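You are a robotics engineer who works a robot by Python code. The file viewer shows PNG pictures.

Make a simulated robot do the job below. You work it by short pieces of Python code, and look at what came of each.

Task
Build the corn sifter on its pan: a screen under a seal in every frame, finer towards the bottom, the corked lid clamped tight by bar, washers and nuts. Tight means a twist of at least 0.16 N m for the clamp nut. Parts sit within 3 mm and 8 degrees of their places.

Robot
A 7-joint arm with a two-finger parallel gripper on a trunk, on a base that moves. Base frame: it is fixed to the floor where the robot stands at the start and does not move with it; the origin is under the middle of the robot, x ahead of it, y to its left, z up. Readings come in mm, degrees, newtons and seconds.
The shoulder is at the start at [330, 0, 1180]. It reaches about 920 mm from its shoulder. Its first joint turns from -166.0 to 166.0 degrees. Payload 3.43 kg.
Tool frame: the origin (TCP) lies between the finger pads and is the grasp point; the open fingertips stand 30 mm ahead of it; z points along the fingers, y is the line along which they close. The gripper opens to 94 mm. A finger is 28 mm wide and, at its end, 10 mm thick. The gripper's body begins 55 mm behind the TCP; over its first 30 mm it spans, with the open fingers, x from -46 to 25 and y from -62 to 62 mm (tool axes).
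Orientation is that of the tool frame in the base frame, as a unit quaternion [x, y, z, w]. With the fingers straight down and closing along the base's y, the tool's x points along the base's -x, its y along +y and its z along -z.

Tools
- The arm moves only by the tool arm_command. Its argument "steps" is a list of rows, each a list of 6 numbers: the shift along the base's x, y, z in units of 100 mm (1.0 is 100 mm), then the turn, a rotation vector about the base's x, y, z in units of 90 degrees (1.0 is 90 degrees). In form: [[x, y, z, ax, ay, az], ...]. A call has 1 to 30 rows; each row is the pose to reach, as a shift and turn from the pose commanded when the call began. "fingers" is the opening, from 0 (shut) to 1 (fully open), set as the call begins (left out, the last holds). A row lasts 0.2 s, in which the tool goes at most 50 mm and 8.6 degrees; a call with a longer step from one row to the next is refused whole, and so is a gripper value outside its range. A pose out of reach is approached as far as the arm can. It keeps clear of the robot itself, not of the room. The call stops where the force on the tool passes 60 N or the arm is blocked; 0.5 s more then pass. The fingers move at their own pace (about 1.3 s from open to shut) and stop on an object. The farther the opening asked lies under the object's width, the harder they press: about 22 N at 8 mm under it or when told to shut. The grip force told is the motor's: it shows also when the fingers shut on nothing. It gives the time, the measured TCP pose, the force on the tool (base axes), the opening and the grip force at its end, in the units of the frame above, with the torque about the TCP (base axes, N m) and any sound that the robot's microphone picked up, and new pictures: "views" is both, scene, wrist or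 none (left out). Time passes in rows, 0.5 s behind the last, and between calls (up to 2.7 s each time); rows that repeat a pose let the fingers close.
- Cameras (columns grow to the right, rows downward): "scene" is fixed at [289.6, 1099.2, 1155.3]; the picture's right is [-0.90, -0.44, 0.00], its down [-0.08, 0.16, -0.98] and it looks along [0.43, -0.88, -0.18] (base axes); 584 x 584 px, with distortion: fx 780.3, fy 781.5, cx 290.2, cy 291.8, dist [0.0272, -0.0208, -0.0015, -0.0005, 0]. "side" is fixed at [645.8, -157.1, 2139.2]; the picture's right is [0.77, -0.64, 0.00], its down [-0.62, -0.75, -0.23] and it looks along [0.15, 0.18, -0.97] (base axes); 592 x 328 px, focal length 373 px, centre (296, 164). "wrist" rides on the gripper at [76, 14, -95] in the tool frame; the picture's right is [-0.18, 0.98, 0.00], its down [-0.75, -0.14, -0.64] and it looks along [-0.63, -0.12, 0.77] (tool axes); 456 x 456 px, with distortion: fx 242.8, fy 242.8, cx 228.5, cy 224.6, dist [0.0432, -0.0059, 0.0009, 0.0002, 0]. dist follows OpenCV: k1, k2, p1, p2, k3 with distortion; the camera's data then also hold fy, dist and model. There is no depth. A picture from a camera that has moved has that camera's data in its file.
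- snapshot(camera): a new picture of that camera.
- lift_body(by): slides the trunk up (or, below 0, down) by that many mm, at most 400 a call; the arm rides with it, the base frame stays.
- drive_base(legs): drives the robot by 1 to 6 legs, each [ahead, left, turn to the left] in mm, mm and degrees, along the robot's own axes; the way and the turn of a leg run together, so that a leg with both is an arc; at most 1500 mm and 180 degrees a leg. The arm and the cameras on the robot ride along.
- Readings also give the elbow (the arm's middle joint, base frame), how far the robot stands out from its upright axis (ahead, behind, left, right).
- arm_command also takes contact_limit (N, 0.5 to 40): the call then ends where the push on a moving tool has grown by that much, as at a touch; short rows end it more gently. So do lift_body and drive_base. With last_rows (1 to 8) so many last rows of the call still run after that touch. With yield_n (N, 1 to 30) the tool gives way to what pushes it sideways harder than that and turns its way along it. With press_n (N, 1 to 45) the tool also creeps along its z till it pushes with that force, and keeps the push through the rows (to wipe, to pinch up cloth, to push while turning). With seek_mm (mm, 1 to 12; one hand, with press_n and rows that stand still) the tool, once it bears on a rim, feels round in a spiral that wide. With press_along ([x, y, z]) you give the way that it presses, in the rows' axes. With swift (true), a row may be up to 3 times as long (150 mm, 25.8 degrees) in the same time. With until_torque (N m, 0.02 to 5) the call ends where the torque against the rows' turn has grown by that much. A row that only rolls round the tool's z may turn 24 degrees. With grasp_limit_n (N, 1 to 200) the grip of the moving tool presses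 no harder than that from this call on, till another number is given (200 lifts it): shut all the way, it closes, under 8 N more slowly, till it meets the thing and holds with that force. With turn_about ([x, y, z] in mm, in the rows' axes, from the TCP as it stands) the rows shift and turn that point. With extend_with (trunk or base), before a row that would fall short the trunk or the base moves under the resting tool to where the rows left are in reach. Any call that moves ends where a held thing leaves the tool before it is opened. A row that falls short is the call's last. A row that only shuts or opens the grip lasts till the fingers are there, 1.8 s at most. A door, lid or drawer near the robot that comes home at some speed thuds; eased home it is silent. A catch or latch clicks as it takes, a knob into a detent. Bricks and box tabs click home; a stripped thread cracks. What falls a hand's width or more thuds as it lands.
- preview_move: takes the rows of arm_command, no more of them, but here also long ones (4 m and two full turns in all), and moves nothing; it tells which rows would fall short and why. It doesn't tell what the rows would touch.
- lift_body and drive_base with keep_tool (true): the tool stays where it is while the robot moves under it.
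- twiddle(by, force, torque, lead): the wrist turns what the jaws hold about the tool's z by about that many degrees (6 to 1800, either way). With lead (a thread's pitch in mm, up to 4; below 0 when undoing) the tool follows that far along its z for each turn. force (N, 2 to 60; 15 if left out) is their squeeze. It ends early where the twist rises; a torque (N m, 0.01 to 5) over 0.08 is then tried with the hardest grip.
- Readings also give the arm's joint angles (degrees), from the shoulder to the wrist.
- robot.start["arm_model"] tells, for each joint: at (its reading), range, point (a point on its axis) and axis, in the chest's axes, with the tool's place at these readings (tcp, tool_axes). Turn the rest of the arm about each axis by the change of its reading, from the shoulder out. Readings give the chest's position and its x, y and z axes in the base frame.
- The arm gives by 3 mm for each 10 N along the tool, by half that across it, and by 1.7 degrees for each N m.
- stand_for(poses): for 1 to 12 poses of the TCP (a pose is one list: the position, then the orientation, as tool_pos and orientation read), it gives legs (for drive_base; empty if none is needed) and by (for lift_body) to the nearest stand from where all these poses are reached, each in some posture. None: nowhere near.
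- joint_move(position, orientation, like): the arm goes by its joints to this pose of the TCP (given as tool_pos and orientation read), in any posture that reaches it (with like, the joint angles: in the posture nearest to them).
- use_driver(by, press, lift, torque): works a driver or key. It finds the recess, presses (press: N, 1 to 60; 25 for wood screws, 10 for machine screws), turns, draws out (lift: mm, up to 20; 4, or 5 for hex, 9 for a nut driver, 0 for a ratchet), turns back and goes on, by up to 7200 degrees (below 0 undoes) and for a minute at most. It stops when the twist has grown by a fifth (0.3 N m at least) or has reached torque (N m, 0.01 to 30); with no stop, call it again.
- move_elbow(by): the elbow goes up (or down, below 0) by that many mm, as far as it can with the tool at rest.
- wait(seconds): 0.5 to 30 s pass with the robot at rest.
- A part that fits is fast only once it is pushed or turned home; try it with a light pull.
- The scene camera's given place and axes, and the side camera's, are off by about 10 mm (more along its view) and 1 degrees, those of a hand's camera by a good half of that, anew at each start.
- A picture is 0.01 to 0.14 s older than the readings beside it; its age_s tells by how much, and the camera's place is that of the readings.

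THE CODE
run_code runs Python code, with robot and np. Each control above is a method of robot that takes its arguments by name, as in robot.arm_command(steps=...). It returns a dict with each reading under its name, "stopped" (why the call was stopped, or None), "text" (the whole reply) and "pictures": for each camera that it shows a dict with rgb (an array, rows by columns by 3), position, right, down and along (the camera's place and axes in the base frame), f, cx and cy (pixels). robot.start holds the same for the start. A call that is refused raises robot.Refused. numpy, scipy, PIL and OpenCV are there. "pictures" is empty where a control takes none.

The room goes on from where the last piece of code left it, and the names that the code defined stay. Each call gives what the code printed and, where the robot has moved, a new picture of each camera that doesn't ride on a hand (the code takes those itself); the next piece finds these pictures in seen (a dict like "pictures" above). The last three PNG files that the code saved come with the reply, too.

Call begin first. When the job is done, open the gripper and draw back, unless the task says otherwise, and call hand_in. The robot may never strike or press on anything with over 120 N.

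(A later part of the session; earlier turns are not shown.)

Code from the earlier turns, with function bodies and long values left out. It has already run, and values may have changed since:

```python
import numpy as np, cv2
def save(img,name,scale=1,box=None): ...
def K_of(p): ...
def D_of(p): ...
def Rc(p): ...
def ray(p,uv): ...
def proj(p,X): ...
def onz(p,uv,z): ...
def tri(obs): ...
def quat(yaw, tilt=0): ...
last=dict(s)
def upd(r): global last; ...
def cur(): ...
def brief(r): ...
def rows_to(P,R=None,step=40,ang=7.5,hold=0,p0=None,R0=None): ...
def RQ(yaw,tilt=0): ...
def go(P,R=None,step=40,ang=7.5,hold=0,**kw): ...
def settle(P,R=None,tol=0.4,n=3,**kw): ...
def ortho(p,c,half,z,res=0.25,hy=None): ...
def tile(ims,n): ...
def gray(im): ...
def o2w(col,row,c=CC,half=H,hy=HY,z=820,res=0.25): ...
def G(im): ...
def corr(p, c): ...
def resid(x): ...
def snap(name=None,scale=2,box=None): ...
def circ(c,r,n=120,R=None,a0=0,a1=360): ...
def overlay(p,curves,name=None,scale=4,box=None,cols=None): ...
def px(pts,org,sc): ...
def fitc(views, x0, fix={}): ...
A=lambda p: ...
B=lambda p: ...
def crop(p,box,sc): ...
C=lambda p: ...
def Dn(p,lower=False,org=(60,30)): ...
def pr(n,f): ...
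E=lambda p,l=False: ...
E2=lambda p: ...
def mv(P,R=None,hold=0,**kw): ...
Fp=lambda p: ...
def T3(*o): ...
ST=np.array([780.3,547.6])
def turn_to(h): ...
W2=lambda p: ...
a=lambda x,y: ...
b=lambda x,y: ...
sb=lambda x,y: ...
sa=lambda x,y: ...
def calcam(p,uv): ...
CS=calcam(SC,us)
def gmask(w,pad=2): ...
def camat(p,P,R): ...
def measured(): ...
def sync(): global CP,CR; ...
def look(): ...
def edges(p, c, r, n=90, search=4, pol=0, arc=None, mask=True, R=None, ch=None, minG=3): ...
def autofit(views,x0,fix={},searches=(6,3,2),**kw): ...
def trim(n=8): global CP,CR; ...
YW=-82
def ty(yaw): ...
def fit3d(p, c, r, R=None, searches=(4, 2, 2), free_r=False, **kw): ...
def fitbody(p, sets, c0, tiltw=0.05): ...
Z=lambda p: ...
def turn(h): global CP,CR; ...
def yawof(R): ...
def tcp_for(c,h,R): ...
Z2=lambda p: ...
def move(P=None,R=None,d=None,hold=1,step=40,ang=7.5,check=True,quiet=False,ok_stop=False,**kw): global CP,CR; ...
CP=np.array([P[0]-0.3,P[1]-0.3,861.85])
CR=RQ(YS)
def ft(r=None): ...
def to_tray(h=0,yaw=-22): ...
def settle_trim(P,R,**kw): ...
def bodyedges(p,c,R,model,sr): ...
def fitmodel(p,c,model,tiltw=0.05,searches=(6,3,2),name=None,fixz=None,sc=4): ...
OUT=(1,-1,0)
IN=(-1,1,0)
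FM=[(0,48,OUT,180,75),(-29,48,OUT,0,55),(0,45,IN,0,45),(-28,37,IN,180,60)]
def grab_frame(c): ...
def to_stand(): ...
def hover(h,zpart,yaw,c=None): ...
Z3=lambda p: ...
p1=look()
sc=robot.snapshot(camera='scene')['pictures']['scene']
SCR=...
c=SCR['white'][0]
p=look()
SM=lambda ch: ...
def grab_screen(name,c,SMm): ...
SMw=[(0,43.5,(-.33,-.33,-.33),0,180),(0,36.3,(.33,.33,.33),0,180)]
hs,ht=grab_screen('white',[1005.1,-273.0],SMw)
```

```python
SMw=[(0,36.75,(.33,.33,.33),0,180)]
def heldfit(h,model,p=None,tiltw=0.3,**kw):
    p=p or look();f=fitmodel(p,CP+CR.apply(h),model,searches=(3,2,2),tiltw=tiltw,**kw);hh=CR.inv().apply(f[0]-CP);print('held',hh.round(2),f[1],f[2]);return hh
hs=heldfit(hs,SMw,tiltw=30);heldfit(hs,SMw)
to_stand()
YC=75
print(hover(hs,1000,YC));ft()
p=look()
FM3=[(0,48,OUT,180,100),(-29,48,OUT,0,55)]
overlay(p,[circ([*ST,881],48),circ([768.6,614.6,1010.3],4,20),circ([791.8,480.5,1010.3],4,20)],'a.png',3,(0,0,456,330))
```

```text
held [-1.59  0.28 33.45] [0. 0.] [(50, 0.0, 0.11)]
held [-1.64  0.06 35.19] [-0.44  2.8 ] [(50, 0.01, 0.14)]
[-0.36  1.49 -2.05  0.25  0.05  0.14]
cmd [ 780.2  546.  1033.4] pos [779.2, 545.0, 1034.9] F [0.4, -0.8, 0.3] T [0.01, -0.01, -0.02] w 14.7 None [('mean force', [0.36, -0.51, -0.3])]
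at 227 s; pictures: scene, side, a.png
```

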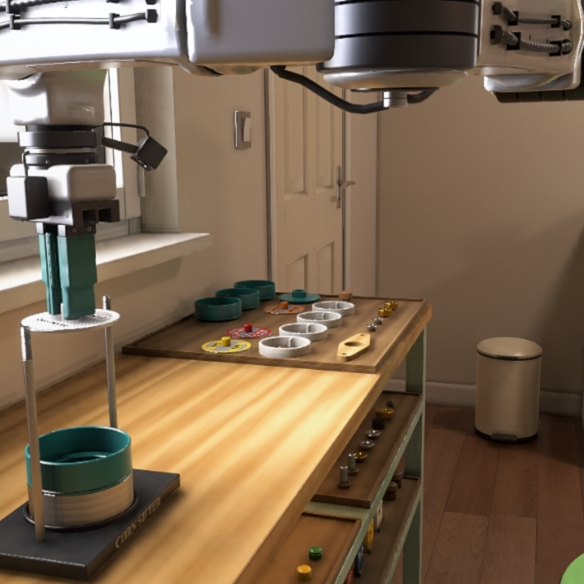

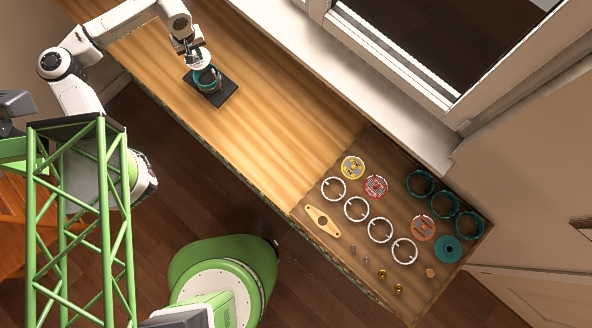

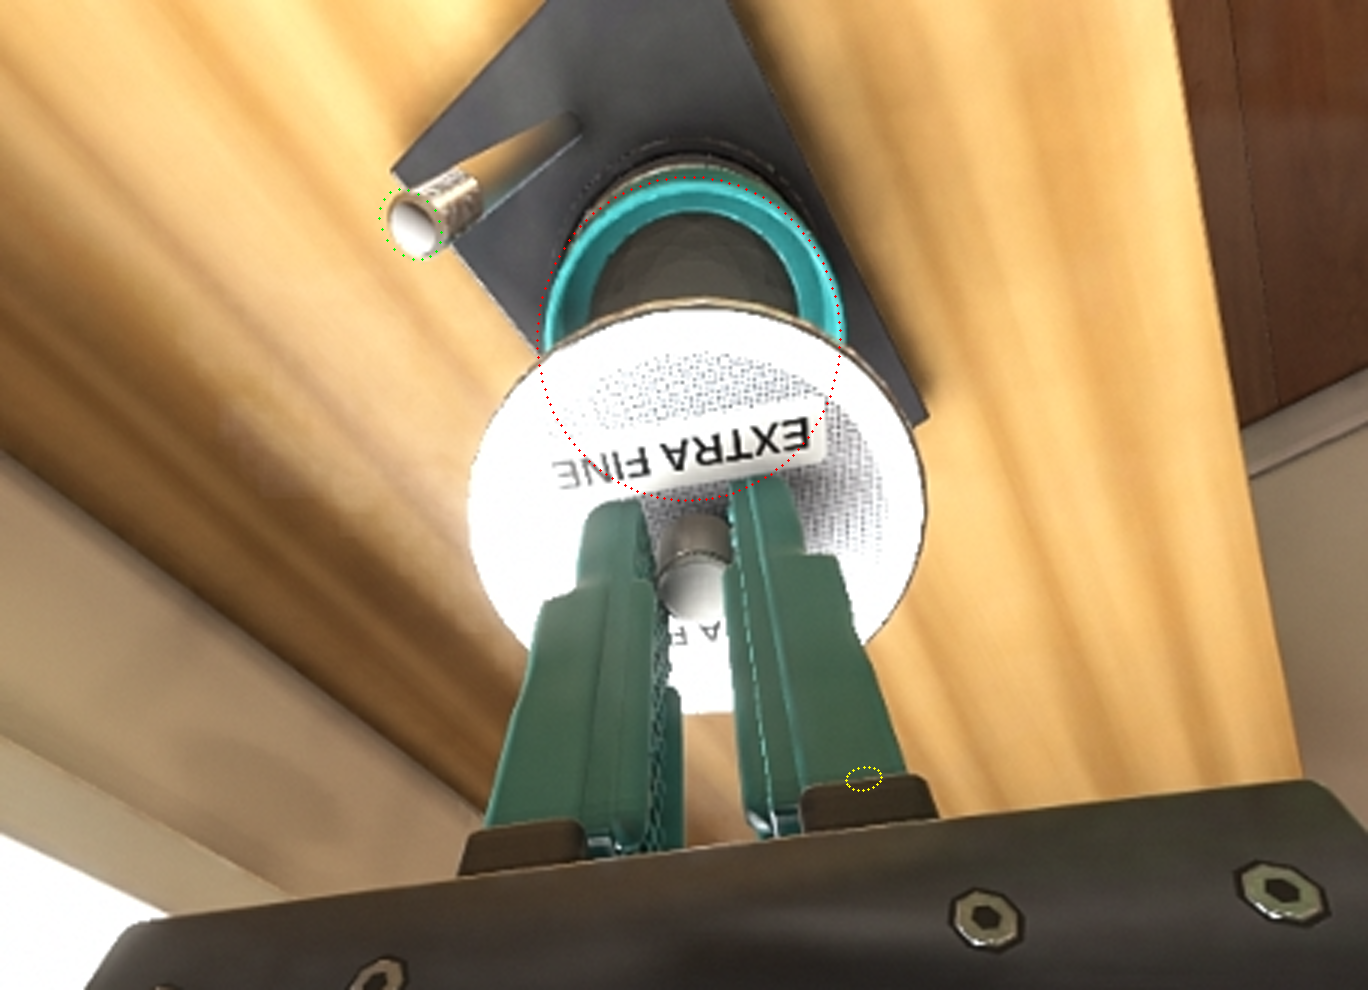

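```python
CY=(0.5,-0.5,-0.5)
FT=[(0,48,CY,0,100)]
move(d=(0,0,-60),hold=2,contact_limit=3)
p=look();f=fitmodel(p,[*ST,881.5],[(0,48,CY,0,75)],tiltw=30,fixz=881.5,searches=(5,3,2));print(f)
d=f[0]-(CP+CR.apply(hs));print(d)
move(d=(d[0],d[1],-30),hold=2,contact_limit=3,step=10);ft()
p=look();f=fitmodel(p,[*ST,881.5],[(0,48,CY,0,65)],tiltw=30,fixz=881.5,searches=(4,2,2));print(f)
hs2=heldfit(hs,[(0,43.5,(-.33,-.33,-.33),0,180)],p,tiltw=30)
overlay(p,[circ(f[0],48),circ(CP+CR.apply(hs),43.5)],'a.png',5)
print(f[0]-(CP+CR.apply(hs)))
sc=robot.snapshot(camera='scene')['pictures']['scene']
overlay(corr(sc,CS),[circ([*ST,881],48),circ([*ST,CP[2]-hs[2]],43.7)],'b.png',4,(0,250,220,584))
```

```text
(array([779.68, 550.66, 881.5 ]), array([-0.,  0.]), [(37, 0.01, 0.22)])
[ -0.62   3.06 -58.5 ]
cmd [779.5 549.  943.4] pos [777.8, 548.6, 944.9] F [-0.2, -0.3, -1.0] T [-0.03, 0.02, -0.02] w 14.7 None [('mean force', [0.01, 0.51, -0.3])]
(array([779.39, 549.15, 881.5 ]), array([-0., -0.]), [(30, -0.03, 0.1)])
held [-1.54 -0.12 32.81] [-0.  0.] [(56, -0.0, 0.12)]
[ -0.29  -1.51 -28.5 ]
at 232 s; pictures: scene, side, a.png, b.png
```

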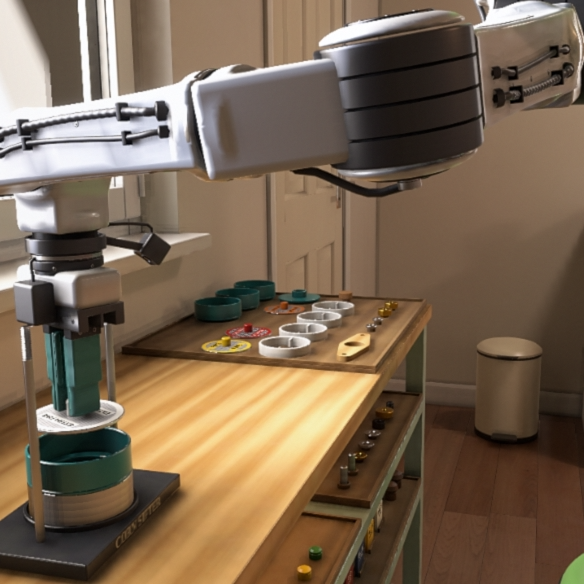

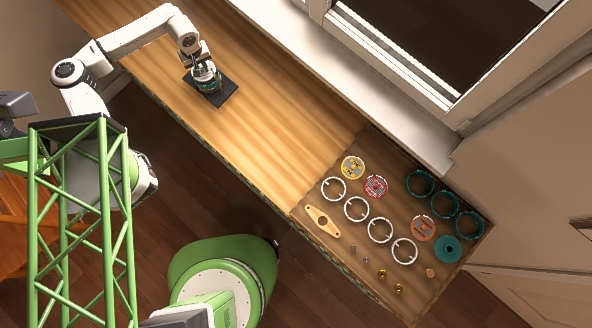

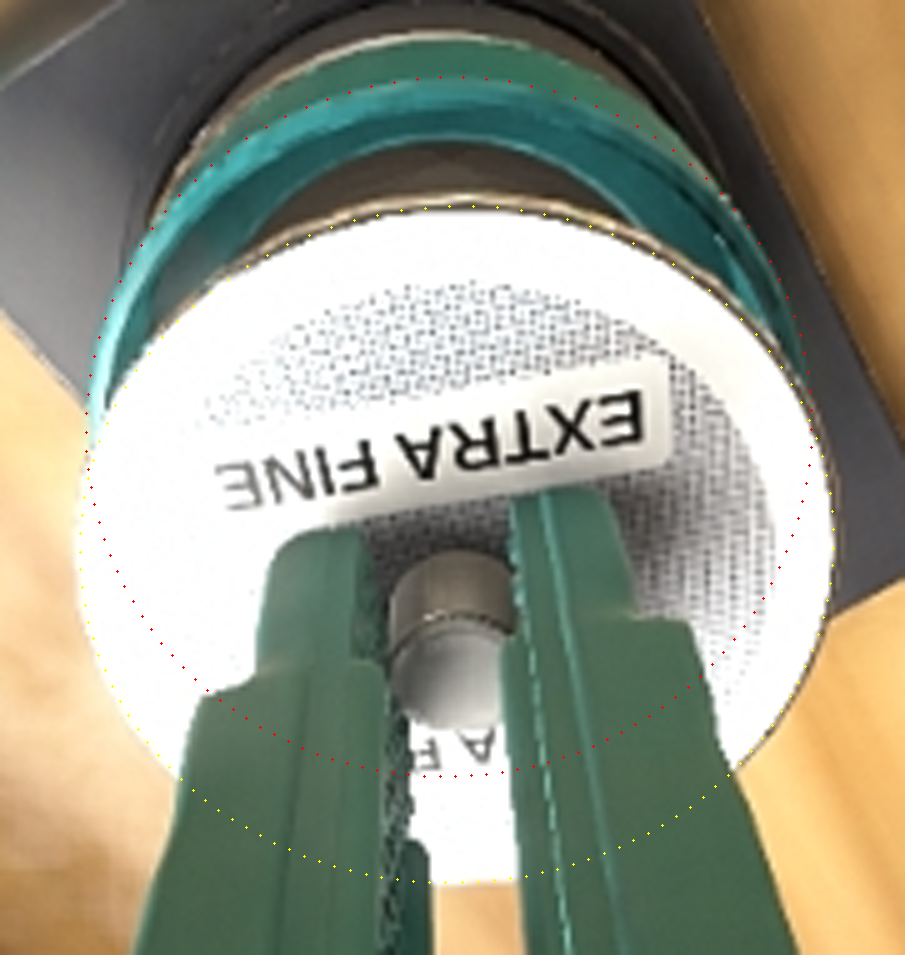

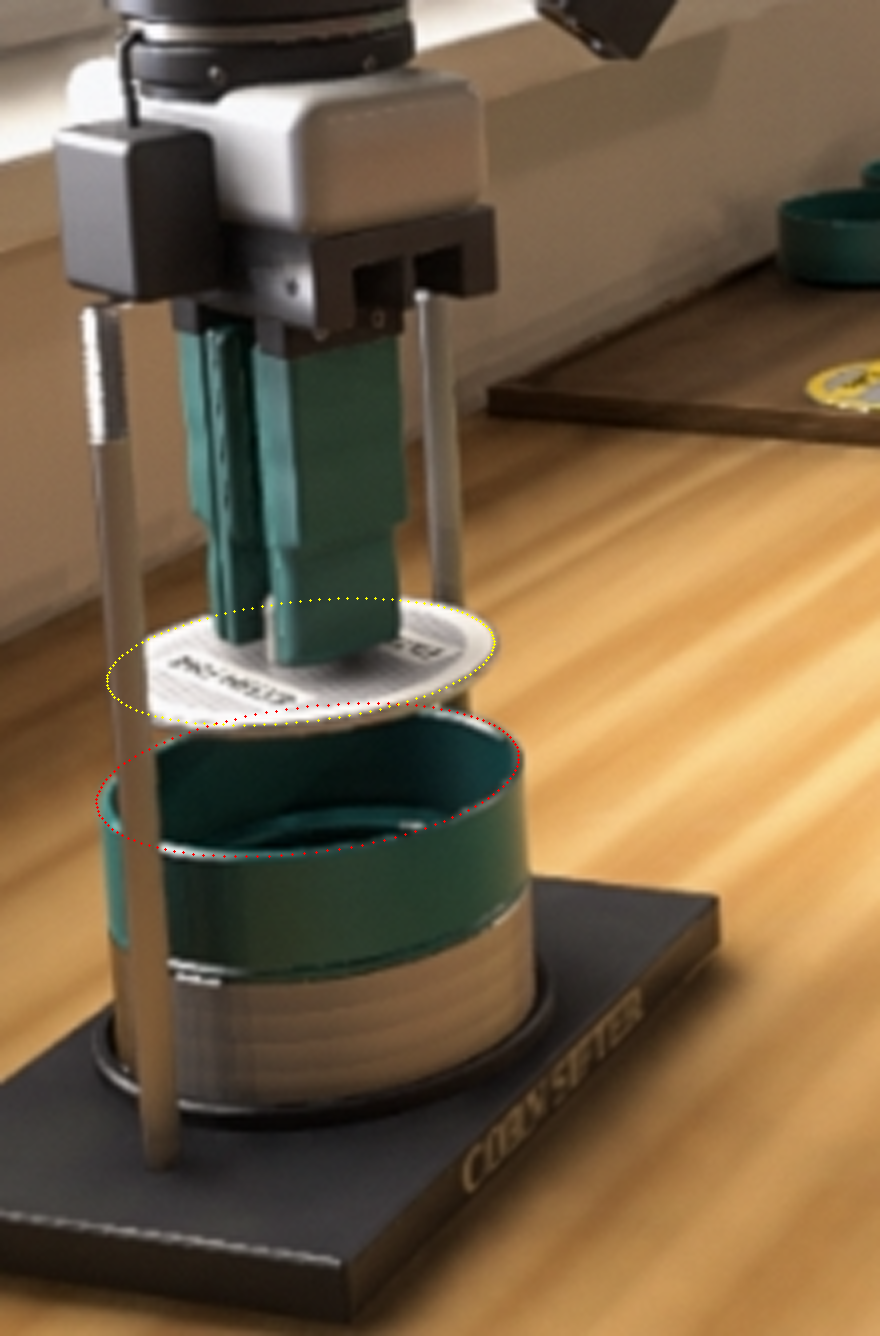

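```python
d=f[0]-(CP+CR.apply(hs))
move(d=(d[0]*.8,d[1]*.8,-16),hold=2,contact_limit=3,step=8);ft()
p=look();f=fitmodel(p,f[0],[(0,48,CY,0,60)],tiltw=30,fixz=881.5,searches=(3,2,2));d=f[0]-(CP+CR.apply(hs));print(f,d)
overlay(p,[circ(f[0],48),circ(CP+CR.apply(hs),43.5)],'a.png',5)
if np.linalg.norm(d[:2])<1.2:
    move(d=(d[0]*.7,d[1]*.7,-6),hold=1,contact_limit=2,step=3);ft()
    r=move(d=(0,0,-38),hold=1,step=2,contact_limit=2,ok_stop=True,check=False);ft();print('screen top z',CP[2]-hs[2])
    p=look();save(p['rgb'],'b.png',4,(100,40,360,280))
```

```text
cmd [779.3 547.8 927.4] pos [776.7, 546.9, 928.8] F [0.0, -0.6, -0.8] T [-0.02, -0.02, -0.02] w 14.7 None [('mean force', [-0.37, -0.01, -0.78])]
(array([779.24, 549.15, 881.5 ]), array([ 0., -0.]), [(30, -0.01, 0.06)]) [ -0.208  -0.302 -12.5  ]
cmd [779.2 547.6 921.4] pos [777.0, 547.0, 922.0] F [0.2, 0.0, 0.1] T [-0.03, -0.01, 0.01] w 14.7 None []
cmd [779.2 547.6 891.4] pos [778.8, 548.4, 891.1] F [0.3, 0.1, 1.1] T [0.0, 0.01, 0.03] w 14.7 stopped in row 18: the force on the tool [('stopped in row 18', "the force on the tool changed by as much as was asked; the commanded pose now lies on the row's line, as far along as the tool got")]
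screen top z 857.9406372292117
at 238 s; pictures: scene, side, a.png, b.png
```

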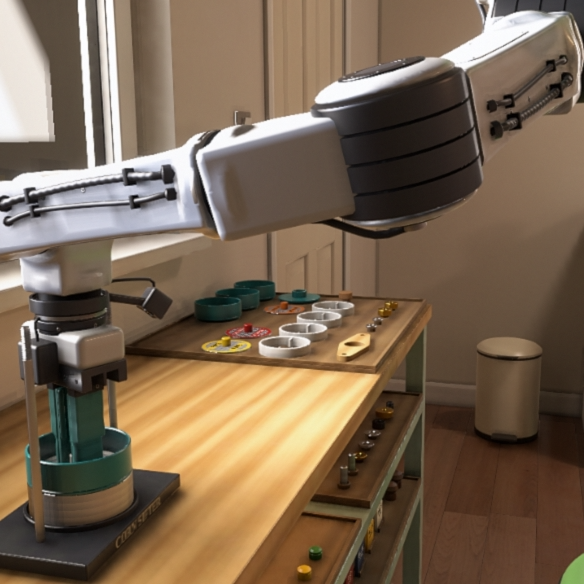

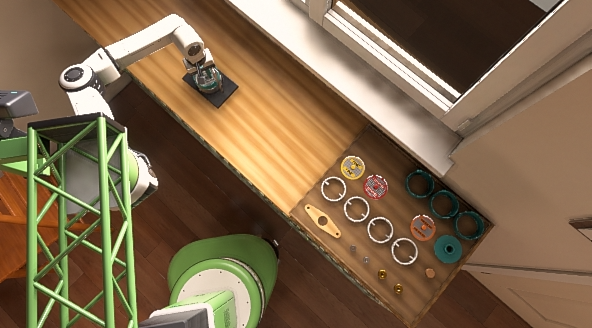

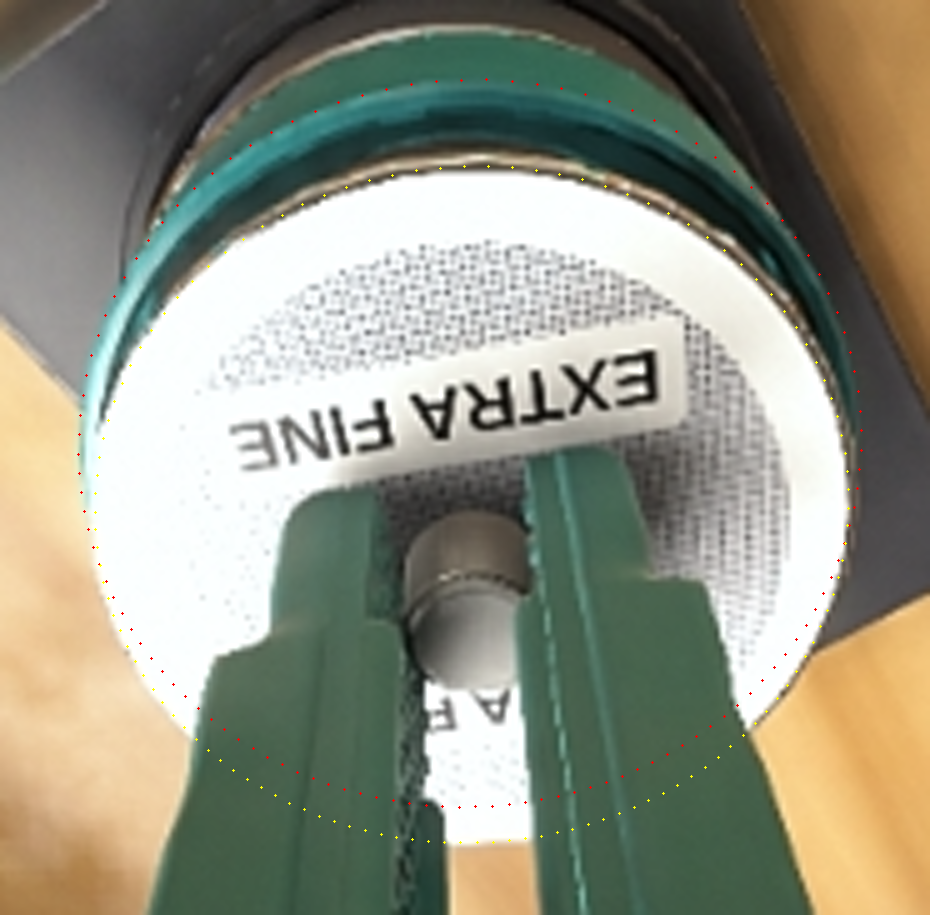

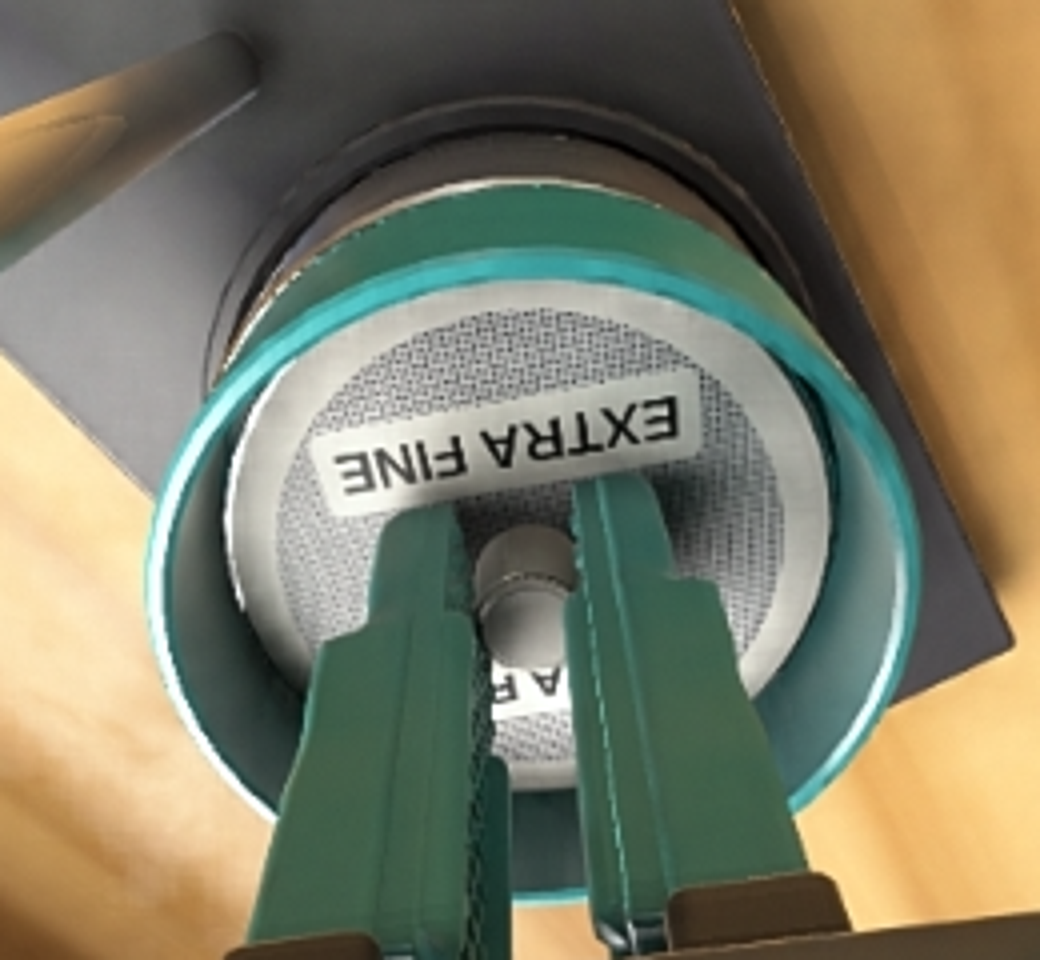

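```python
move(d=(0,0,-1),hold=4);ft()
move(d=(0,0,0.8),hold=1)
move(fingers=0.3,hold=5);ft()
move(d=(0,0,40),step=10,hold=2,contact_limit=3)
p=look()
f=fitmodel(p,[*ST,881.5],[(0,48,CY,0,180)],tiltw=0.1,searches=(4,2,2));print('frame',f)
g=fitmodel(p,[*f[0][:2],857.5],SMw,tiltw=0.1,searches=(4,2,2));print('screen',g)
g=fitmodel(p,[*f[0][:2],857.5],SMw,tiltw=30,searches=(4,2,2));print('screen',g)
overlay(p,[circ(f[0],48),circ(g[0],36.75)],'a.png',5)
```

```text
cmd [779.2 547.6 890.4] pos [776.9, 546.7, 891.8] F [0.0, 0.4, 1.1] T [0.01, -0.01, -0.01] w 14.7 None [('mean force', [0.4, 0.09, 1.78])]
cmd [779.2 547.6 891.2] pos [776.9, 546.9, 891.4] F [-0.1, 0.0, 0.6] T [0.0, -0.03, -0.02] w 28.6 None [('mean force', [-0.09, 0.01, 0.07])]
frame (array([779.41, 548.88, 882.11]), array([-0.  ,  0.94]), [(56, -0.02, 0.14)])
screen (array([778.49, 549.44, 859.14]), array([-0.24,  0.13]), [(59, 0.0, 0.07)])
screen (array([778.52, 549.48, 858.94]), array([-0.,  0.]), [(60, 0.01, 0.08)])
at 244 s; pictures: scene, side, a.png
```

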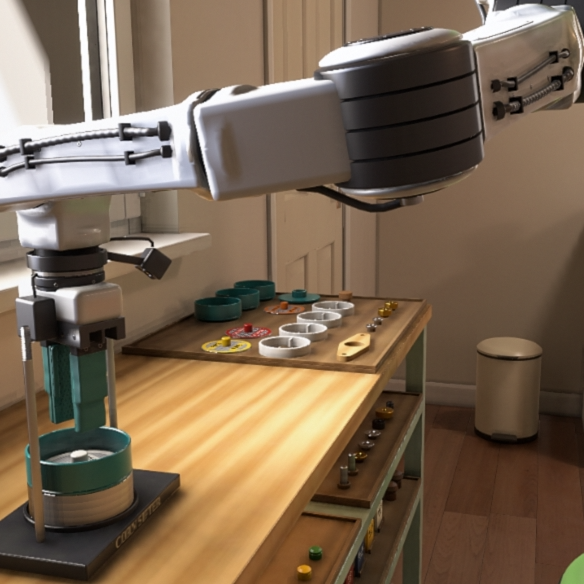

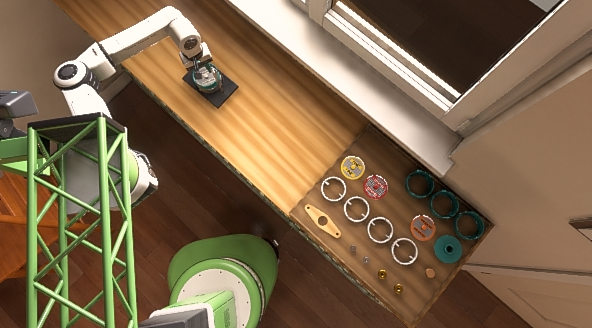

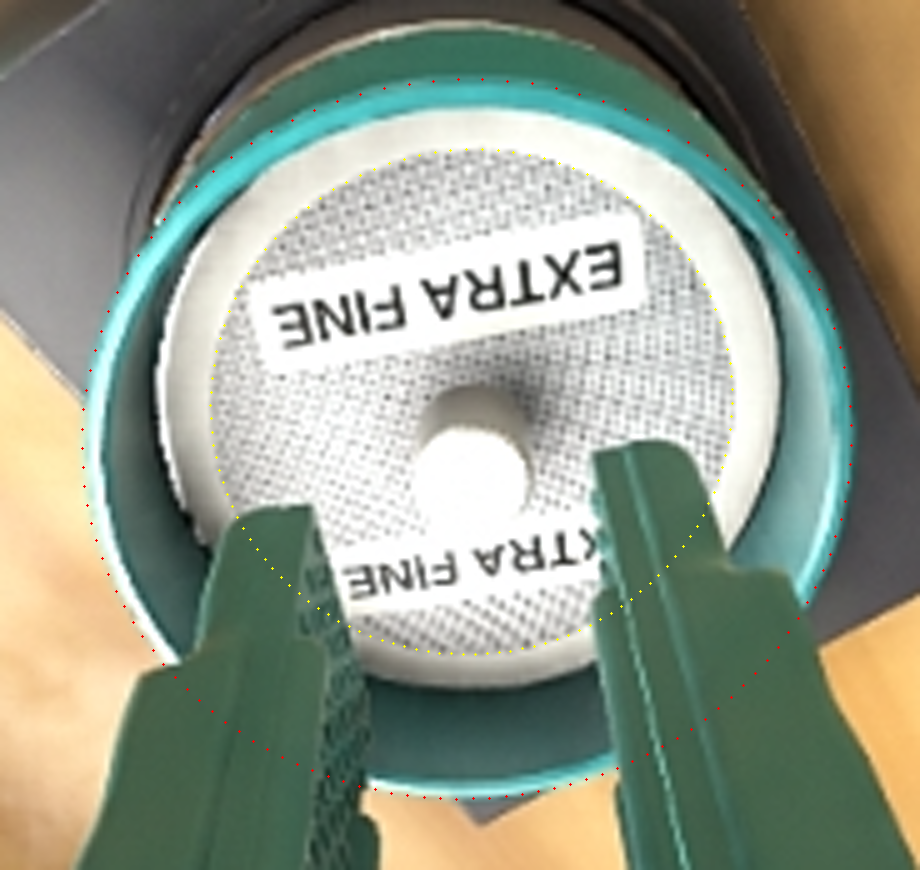

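```python
SE=[np.array([897.1,-287.7])+k*107.3*np.array([-0.139,0.990]) for k in (2,1,0,-1)]
to_tray(12,yaw=-22)
c=SE[0]
move([c[0],c[1],930],RQ(YW),fingers=1,hold=0)
print(settle_trim([c[0],c[1],885],RQ(YW)))
p=look()
WD=(-.2,-.3,-.5);WU=(.2,.3,.5)
LM=[(0,43.4,WD,180,100),(0,38.3,WU,0,70),(-19,38.3,WU,180,60)]
print(fitmodel(p,[*c,828],LM,tiltw=30,name='a.png',sc=6))
pse=[p]
```

```text
[-0.02  0.22 -1.25 -0.25  0.02  0.05]
(array([869.59, -72.16, 827.61]), array([-0., -0.]), [(49, -0.03, 0.11), (33, 0.07, 0.09)])
at 256 s; pictures: scene, side, a.png
```

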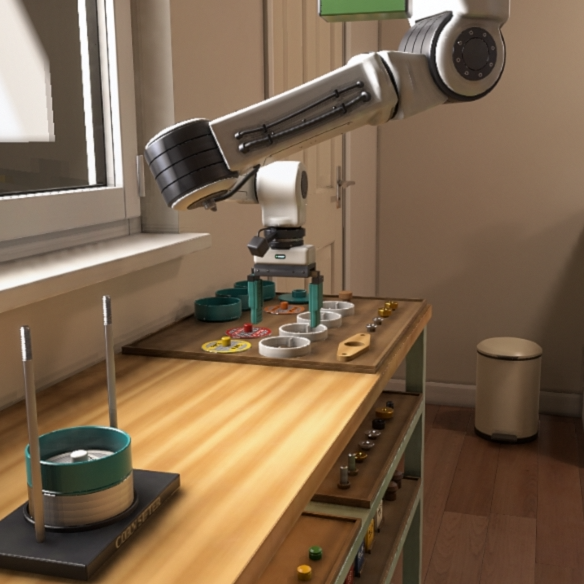

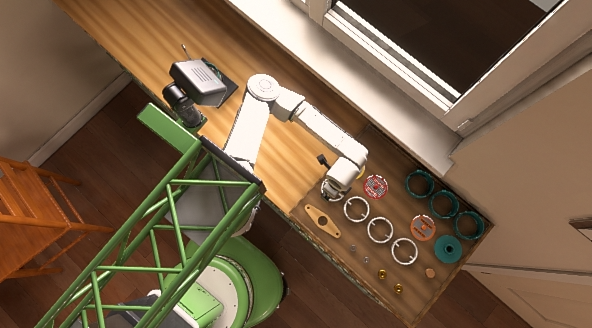

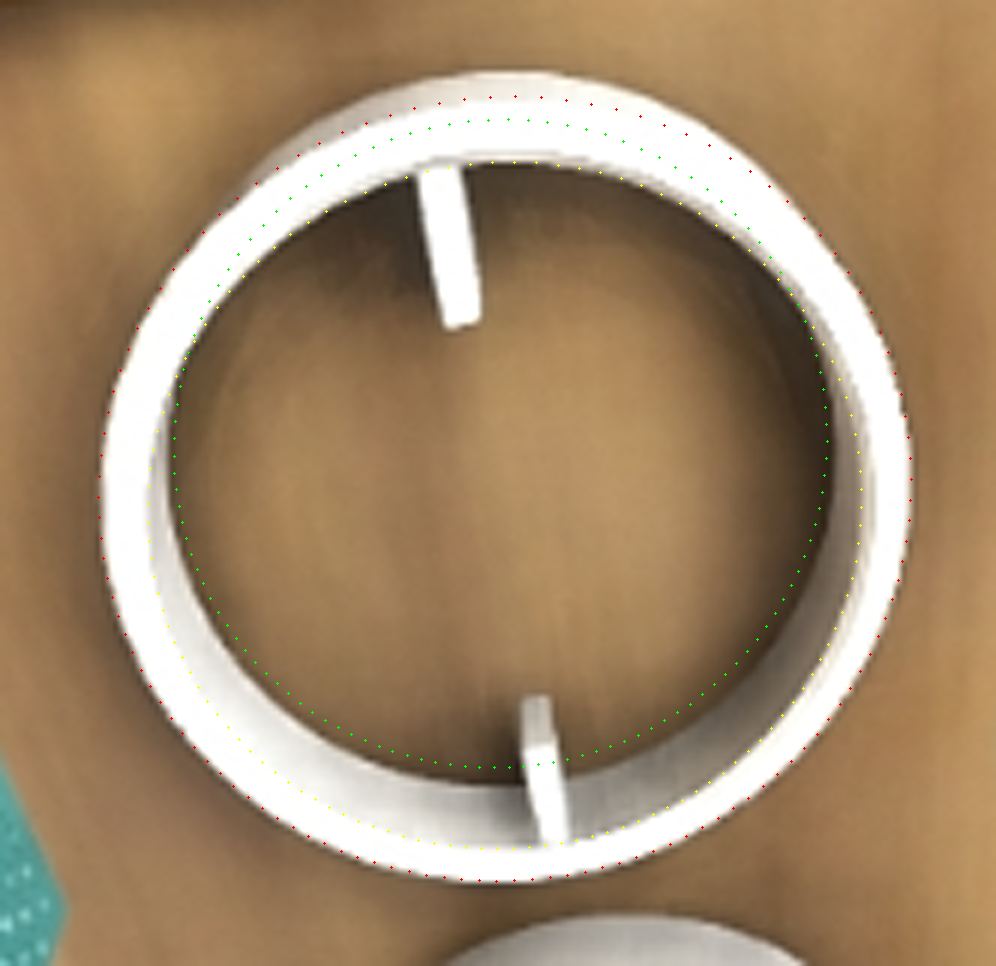

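```python
LM=[(0,43.4,WD,180,100),(0,38.3,WU,0,70)]
c=np.array([869.6,-72.2,827.6])
move([c[0],c[1],865],hold=2,contact_limit=3,step=10)
p=look();pse.append(p);f=fitmodel(p,c,LM,tiltw=30,searches=(4,2,2));print(f)
c=f[0]
move([c[0],c[1],850],hold=2,contact_limit=3,step=4);ft()
p=look();pse.append(p);f=fitmodel(p,c,LM,tiltw=30,searches=(4,2,2),name='a.png',sc=5);print(f)
for q in pse:
    ff=fitmodel(q,c,LM,tiltw=30,searches=(6,2,2))[0]
    v=np.array(q['position'])-ff;a_=np.degrees(np.arctan2(v[1],v[0]))
    e1=edges(q,ff-[0,0,17],43.4,n=20,search=4,arc=(a_-25,a_+25),ch=WD);e2=edges(q,ff-[0,0,16],38.3,n=30,search=4,arc=(a_+110,a_+250),ch=WU)
    print(ff,fitc([(q,e1)],[*ff[:2],810,43.4],{0:ff[0],1:ff[1],3:43.4}),fitc([(q,e2)],[*ff[:2],810,38.3],{0:ff[0],1:ff[1]}))
sc=robot.snapshot(camera='scene')['pictures']['scene'];save(sc['rgb'],'b.png',8,(230,290,350,380))
```

```text
(array([869.63, -71.55, 827.85]), array([-0., -0.]), [(49, -0.01, 0.2), (34, 0.04, 0.06)])
cmd [869.6 -71.6 850. ] pos [869.7, -72.7, 850.0] F [-1.2, 0.2, 0.0] T [0.01, -0.01, 0.01] w 93.6 None [('mean force', [-0.29, -0.13, -0.08])]
(array([869.41, -71.62, 828.21]), array([-0., -0.]), [(37, -0.02, 0.11), (31, 0.01, 0.04)])
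[869.58 -72.15 827.62] (array([869.58      , -72.15      , 815.67029833,  43.4       ]), np.float64(0.05890163665138424)) (array([869.58      , -72.15      , 812.98483857,  38.60171056]), np.float64(0.06261260942638887))
[869.63 -71.55 827.85] (array([869.63      , -71.55      , 815.40916755,  43.4       ]), np.float64(0.05480998092852758)) (array([869.63      , -71.55      , 813.01274591,  38.67552871]), np.float64(0.3547694329931877))
[869.41 -71.62 828.21] (array([869.41      , -71.62      , 815.71307134,  43.4       ]), np.float64(0.04624184051157769)) (array([869.41      , -71.62      , 813.29264759,  38.58889528]), np.float64(0.3077378992102853))
at 258 s; pictures: scene, side, a.png, b.png
```

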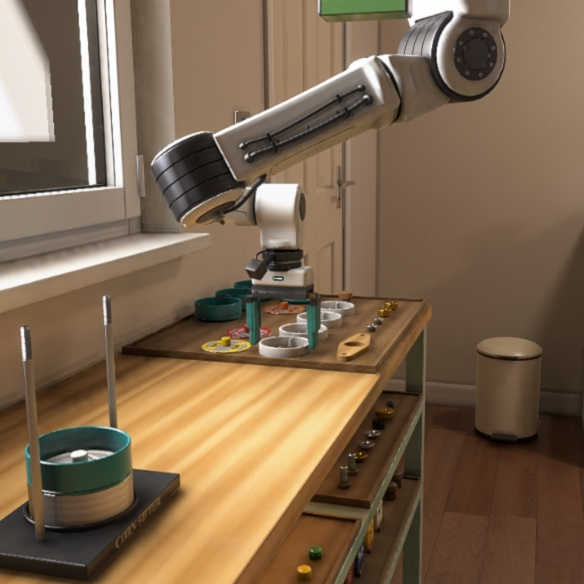

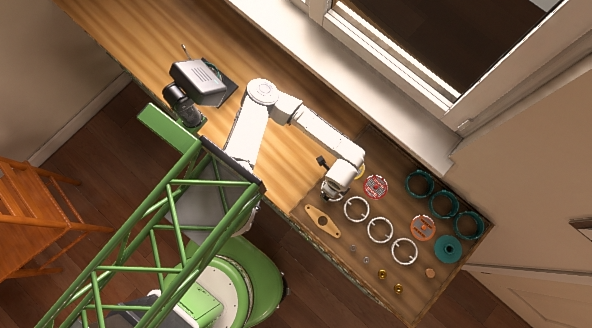

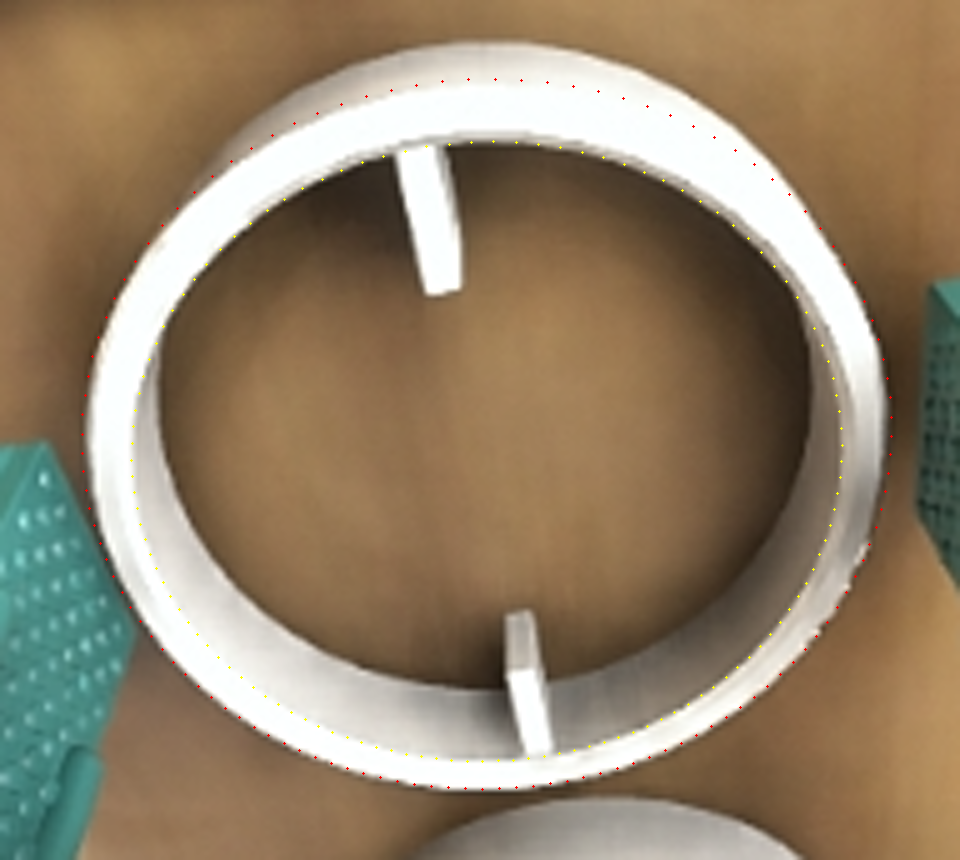

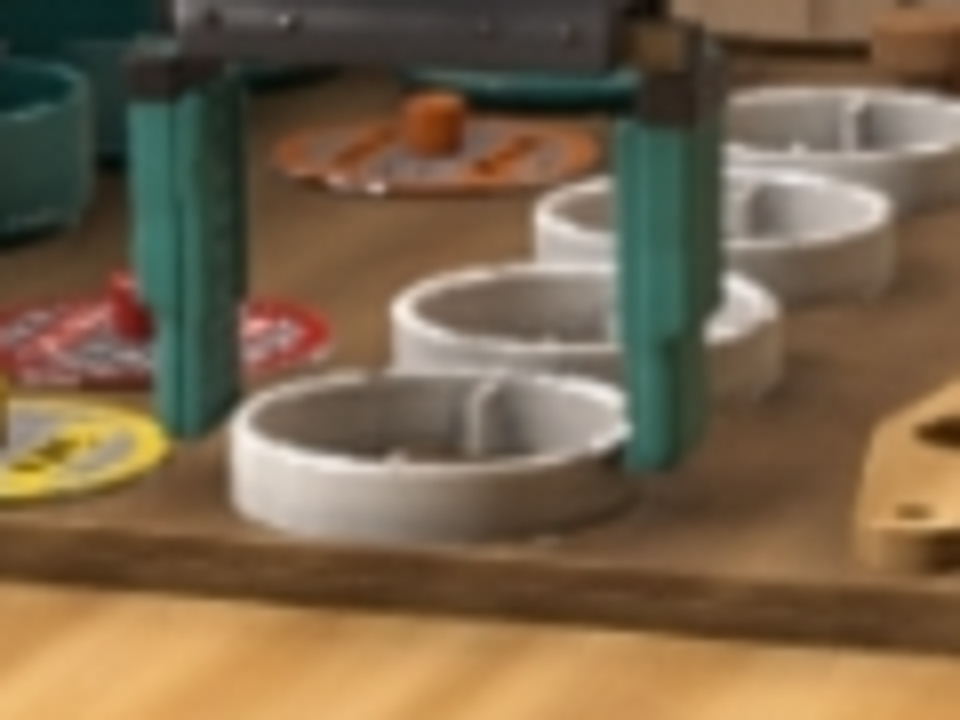

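```python
LM=[(0,43.9,WD,180,100),(0,38.6,WU,0,70)]
f=fitmodel(p,c,LM,tiltw=30,searches=(4,2,2));print(f)
move([f[0][0],f[0][1],848.8],hold=1)
h=CR.inv().apply(f[0]-CP)
move(fingers=0,hold=5);ft()
move(d=(0,0,10),step=5,hold=0)
move(d=(0,0,70),hold=3);ft()
p=look();print(h);hl=heldfit(h,LM,p,tiltw=0.05,name='a.png',sc=5);hl=heldfit(h,LM,p,tiltw=30)
sc=robot.snapshot(camera='scene')['pictures']['scene'];save(sc['rgb'],'b.png',8,(230,240,350,330))
```

```text
(array([869.39, -72.24, 827.08]), array([-0., -0.]), [(37, -0.01, 0.12), (32, 0.01, 0.04)])
cmd [869.4 -72.2 848.8] pos [869.6, -72.9, 849.6] F [0.8, 0.4, -0.5] T [-0.03, 0.01, 0.03] w 87.3 None [('mean force', [0.17, -0.11, 0.14])]
cmd [869.4 -72.2 928.8] pos [869.8, -73.1, 930.1] F [-0.3, -0.7, -0.6] T [0.04, 0.0, 0.01] w 87.3 None [('mean force', [-0.04, 0.18, 0.14])]
[ 0.    0.   21.72]
held [ 0.5   1.48 22.32] [-0.67  1.17] [(32, -0.06, 0.11), (34, -0.01, 0.12)]
held [ 0.84  1.22 21.6 ] [-0.  0.] [(34, -0.01, 0.26), (33, 0.06, 0.17)]
at 262 s; pictures: scene, side, a.png, b.png
```

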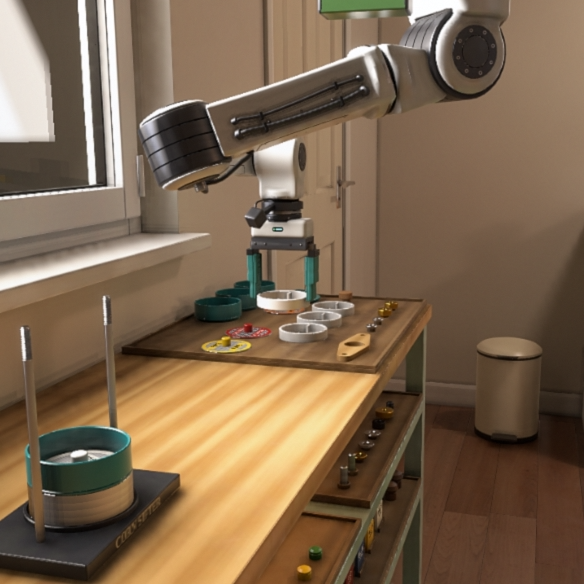

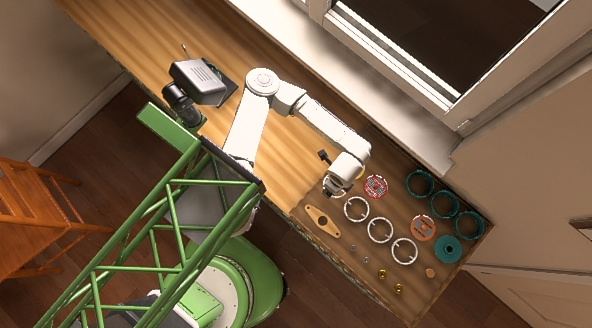

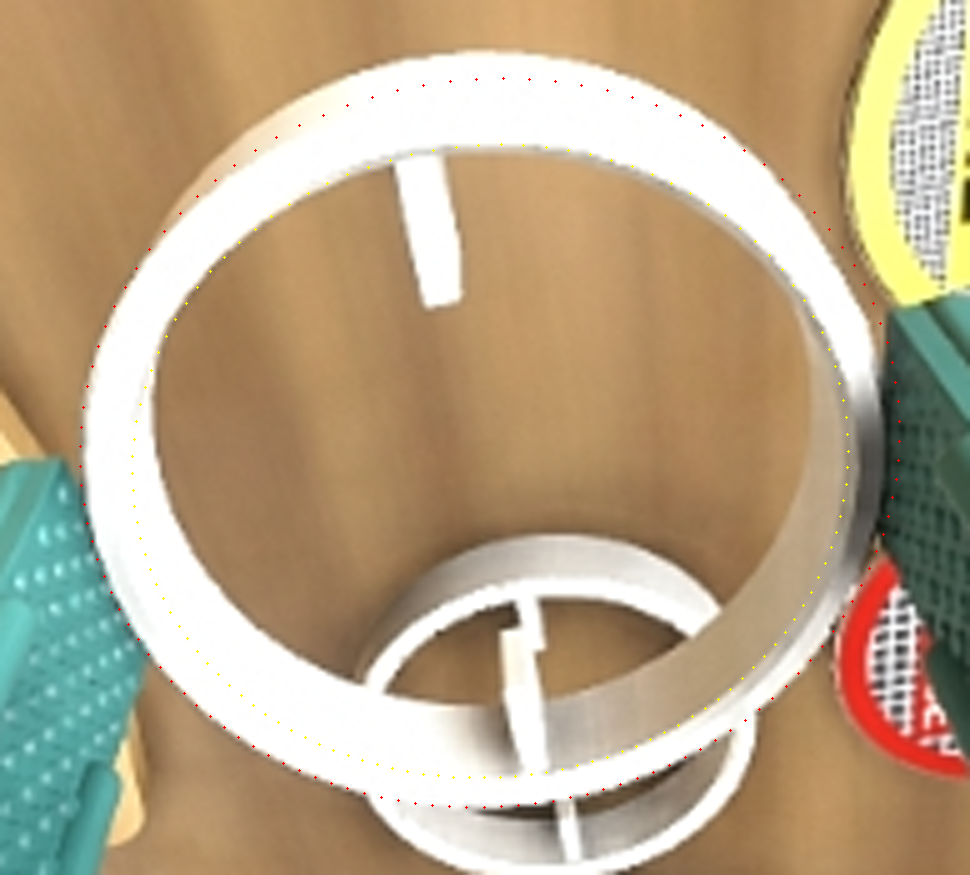

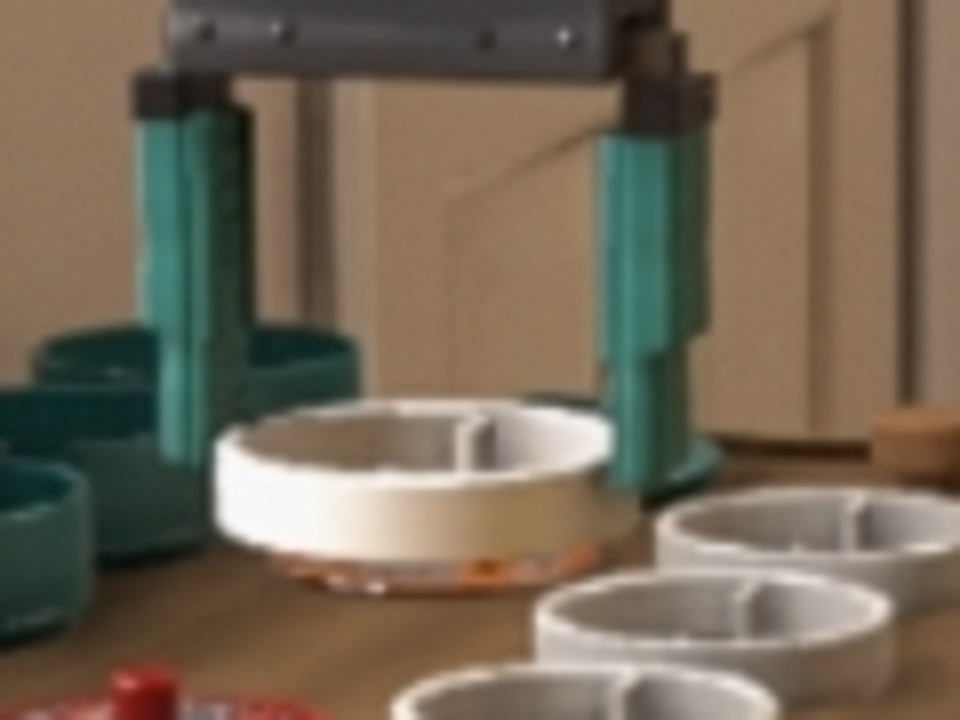

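```python
hl=np.array([0.5,0.2,22.])
to_stand()
print(hover(hl,881.5+18+45,YC));ft()
p=look();f=fitmodel(p,[*ST,881.5],[(0,48,CY,0,65)],tiltw=30,fixz=881.5,searches=(6,3,2));d=f[0]-(CP+CR.apply(hl));print(f,d)
move(d=(d[0]*.7,d[1]*.7,-25),hold=2,contact_limit=3,step=10);ft()
p=look();f=fitmodel(p,f[0],[(0,48,CY,0,55)],tiltw=30,fixz=881.5,searches=(4,2,2));d=f[0]-(CP+CR.apply(hl));print(f,d)
heldfit(hl,LM,p,tiltw=30)
overlay(p,[circ(f[0],48),circ(CP+CR.apply(hl),43.9),circ(CP+CR.apply(hl),38.6)],'a.png',5)
sc=robot.snapshot(camera='scene')['pictures']['scene']
overlay(corr(sc,CS),[circ([*ST,881],48),circ([*ST,CP[2]-hl[2]],44)],'b.png',5,(0,340,200,584))
```

```text
[ 0.2  -0.21 -0.5  -0.17  0.08 -0.07]
cmd [780.6 548.  966.5] pos [777.8, 548.3, 967.3] F [0.1, 0.0, -0.7] T [0.0, 0.02, 0.01] w 87.3 None [('mean force', [0.4, 0.21, -0.73])]
(array([780.2 , 548.25, 881.5 ]), array([-0.,  0.]), [(33, 0.01, 0.15)]) [ -0.1    0.65 -63.  ]
cmd [780.6 548.5 941.5] pos [778.8, 548.7, 940.4] F [0.2, 0.1, -0.6] T [-0.02, 0.01, -0.04] w 87.3 None [('mean force', [0.06, 0.03, -0.45])]
(array([779.12, 548.94, 881.5 ]), array([-0.,  0.]), [(28, 0.03, 0.23)]) [ -1.11    0.885 -38.   ]
held [ 0.1   0.51 22.31] [ 0. -0.] [(34, -0.04, 0.13), (30, 0.05, 0.1)]
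at 279 s; pictures: scene, side, a.png, b.png
```

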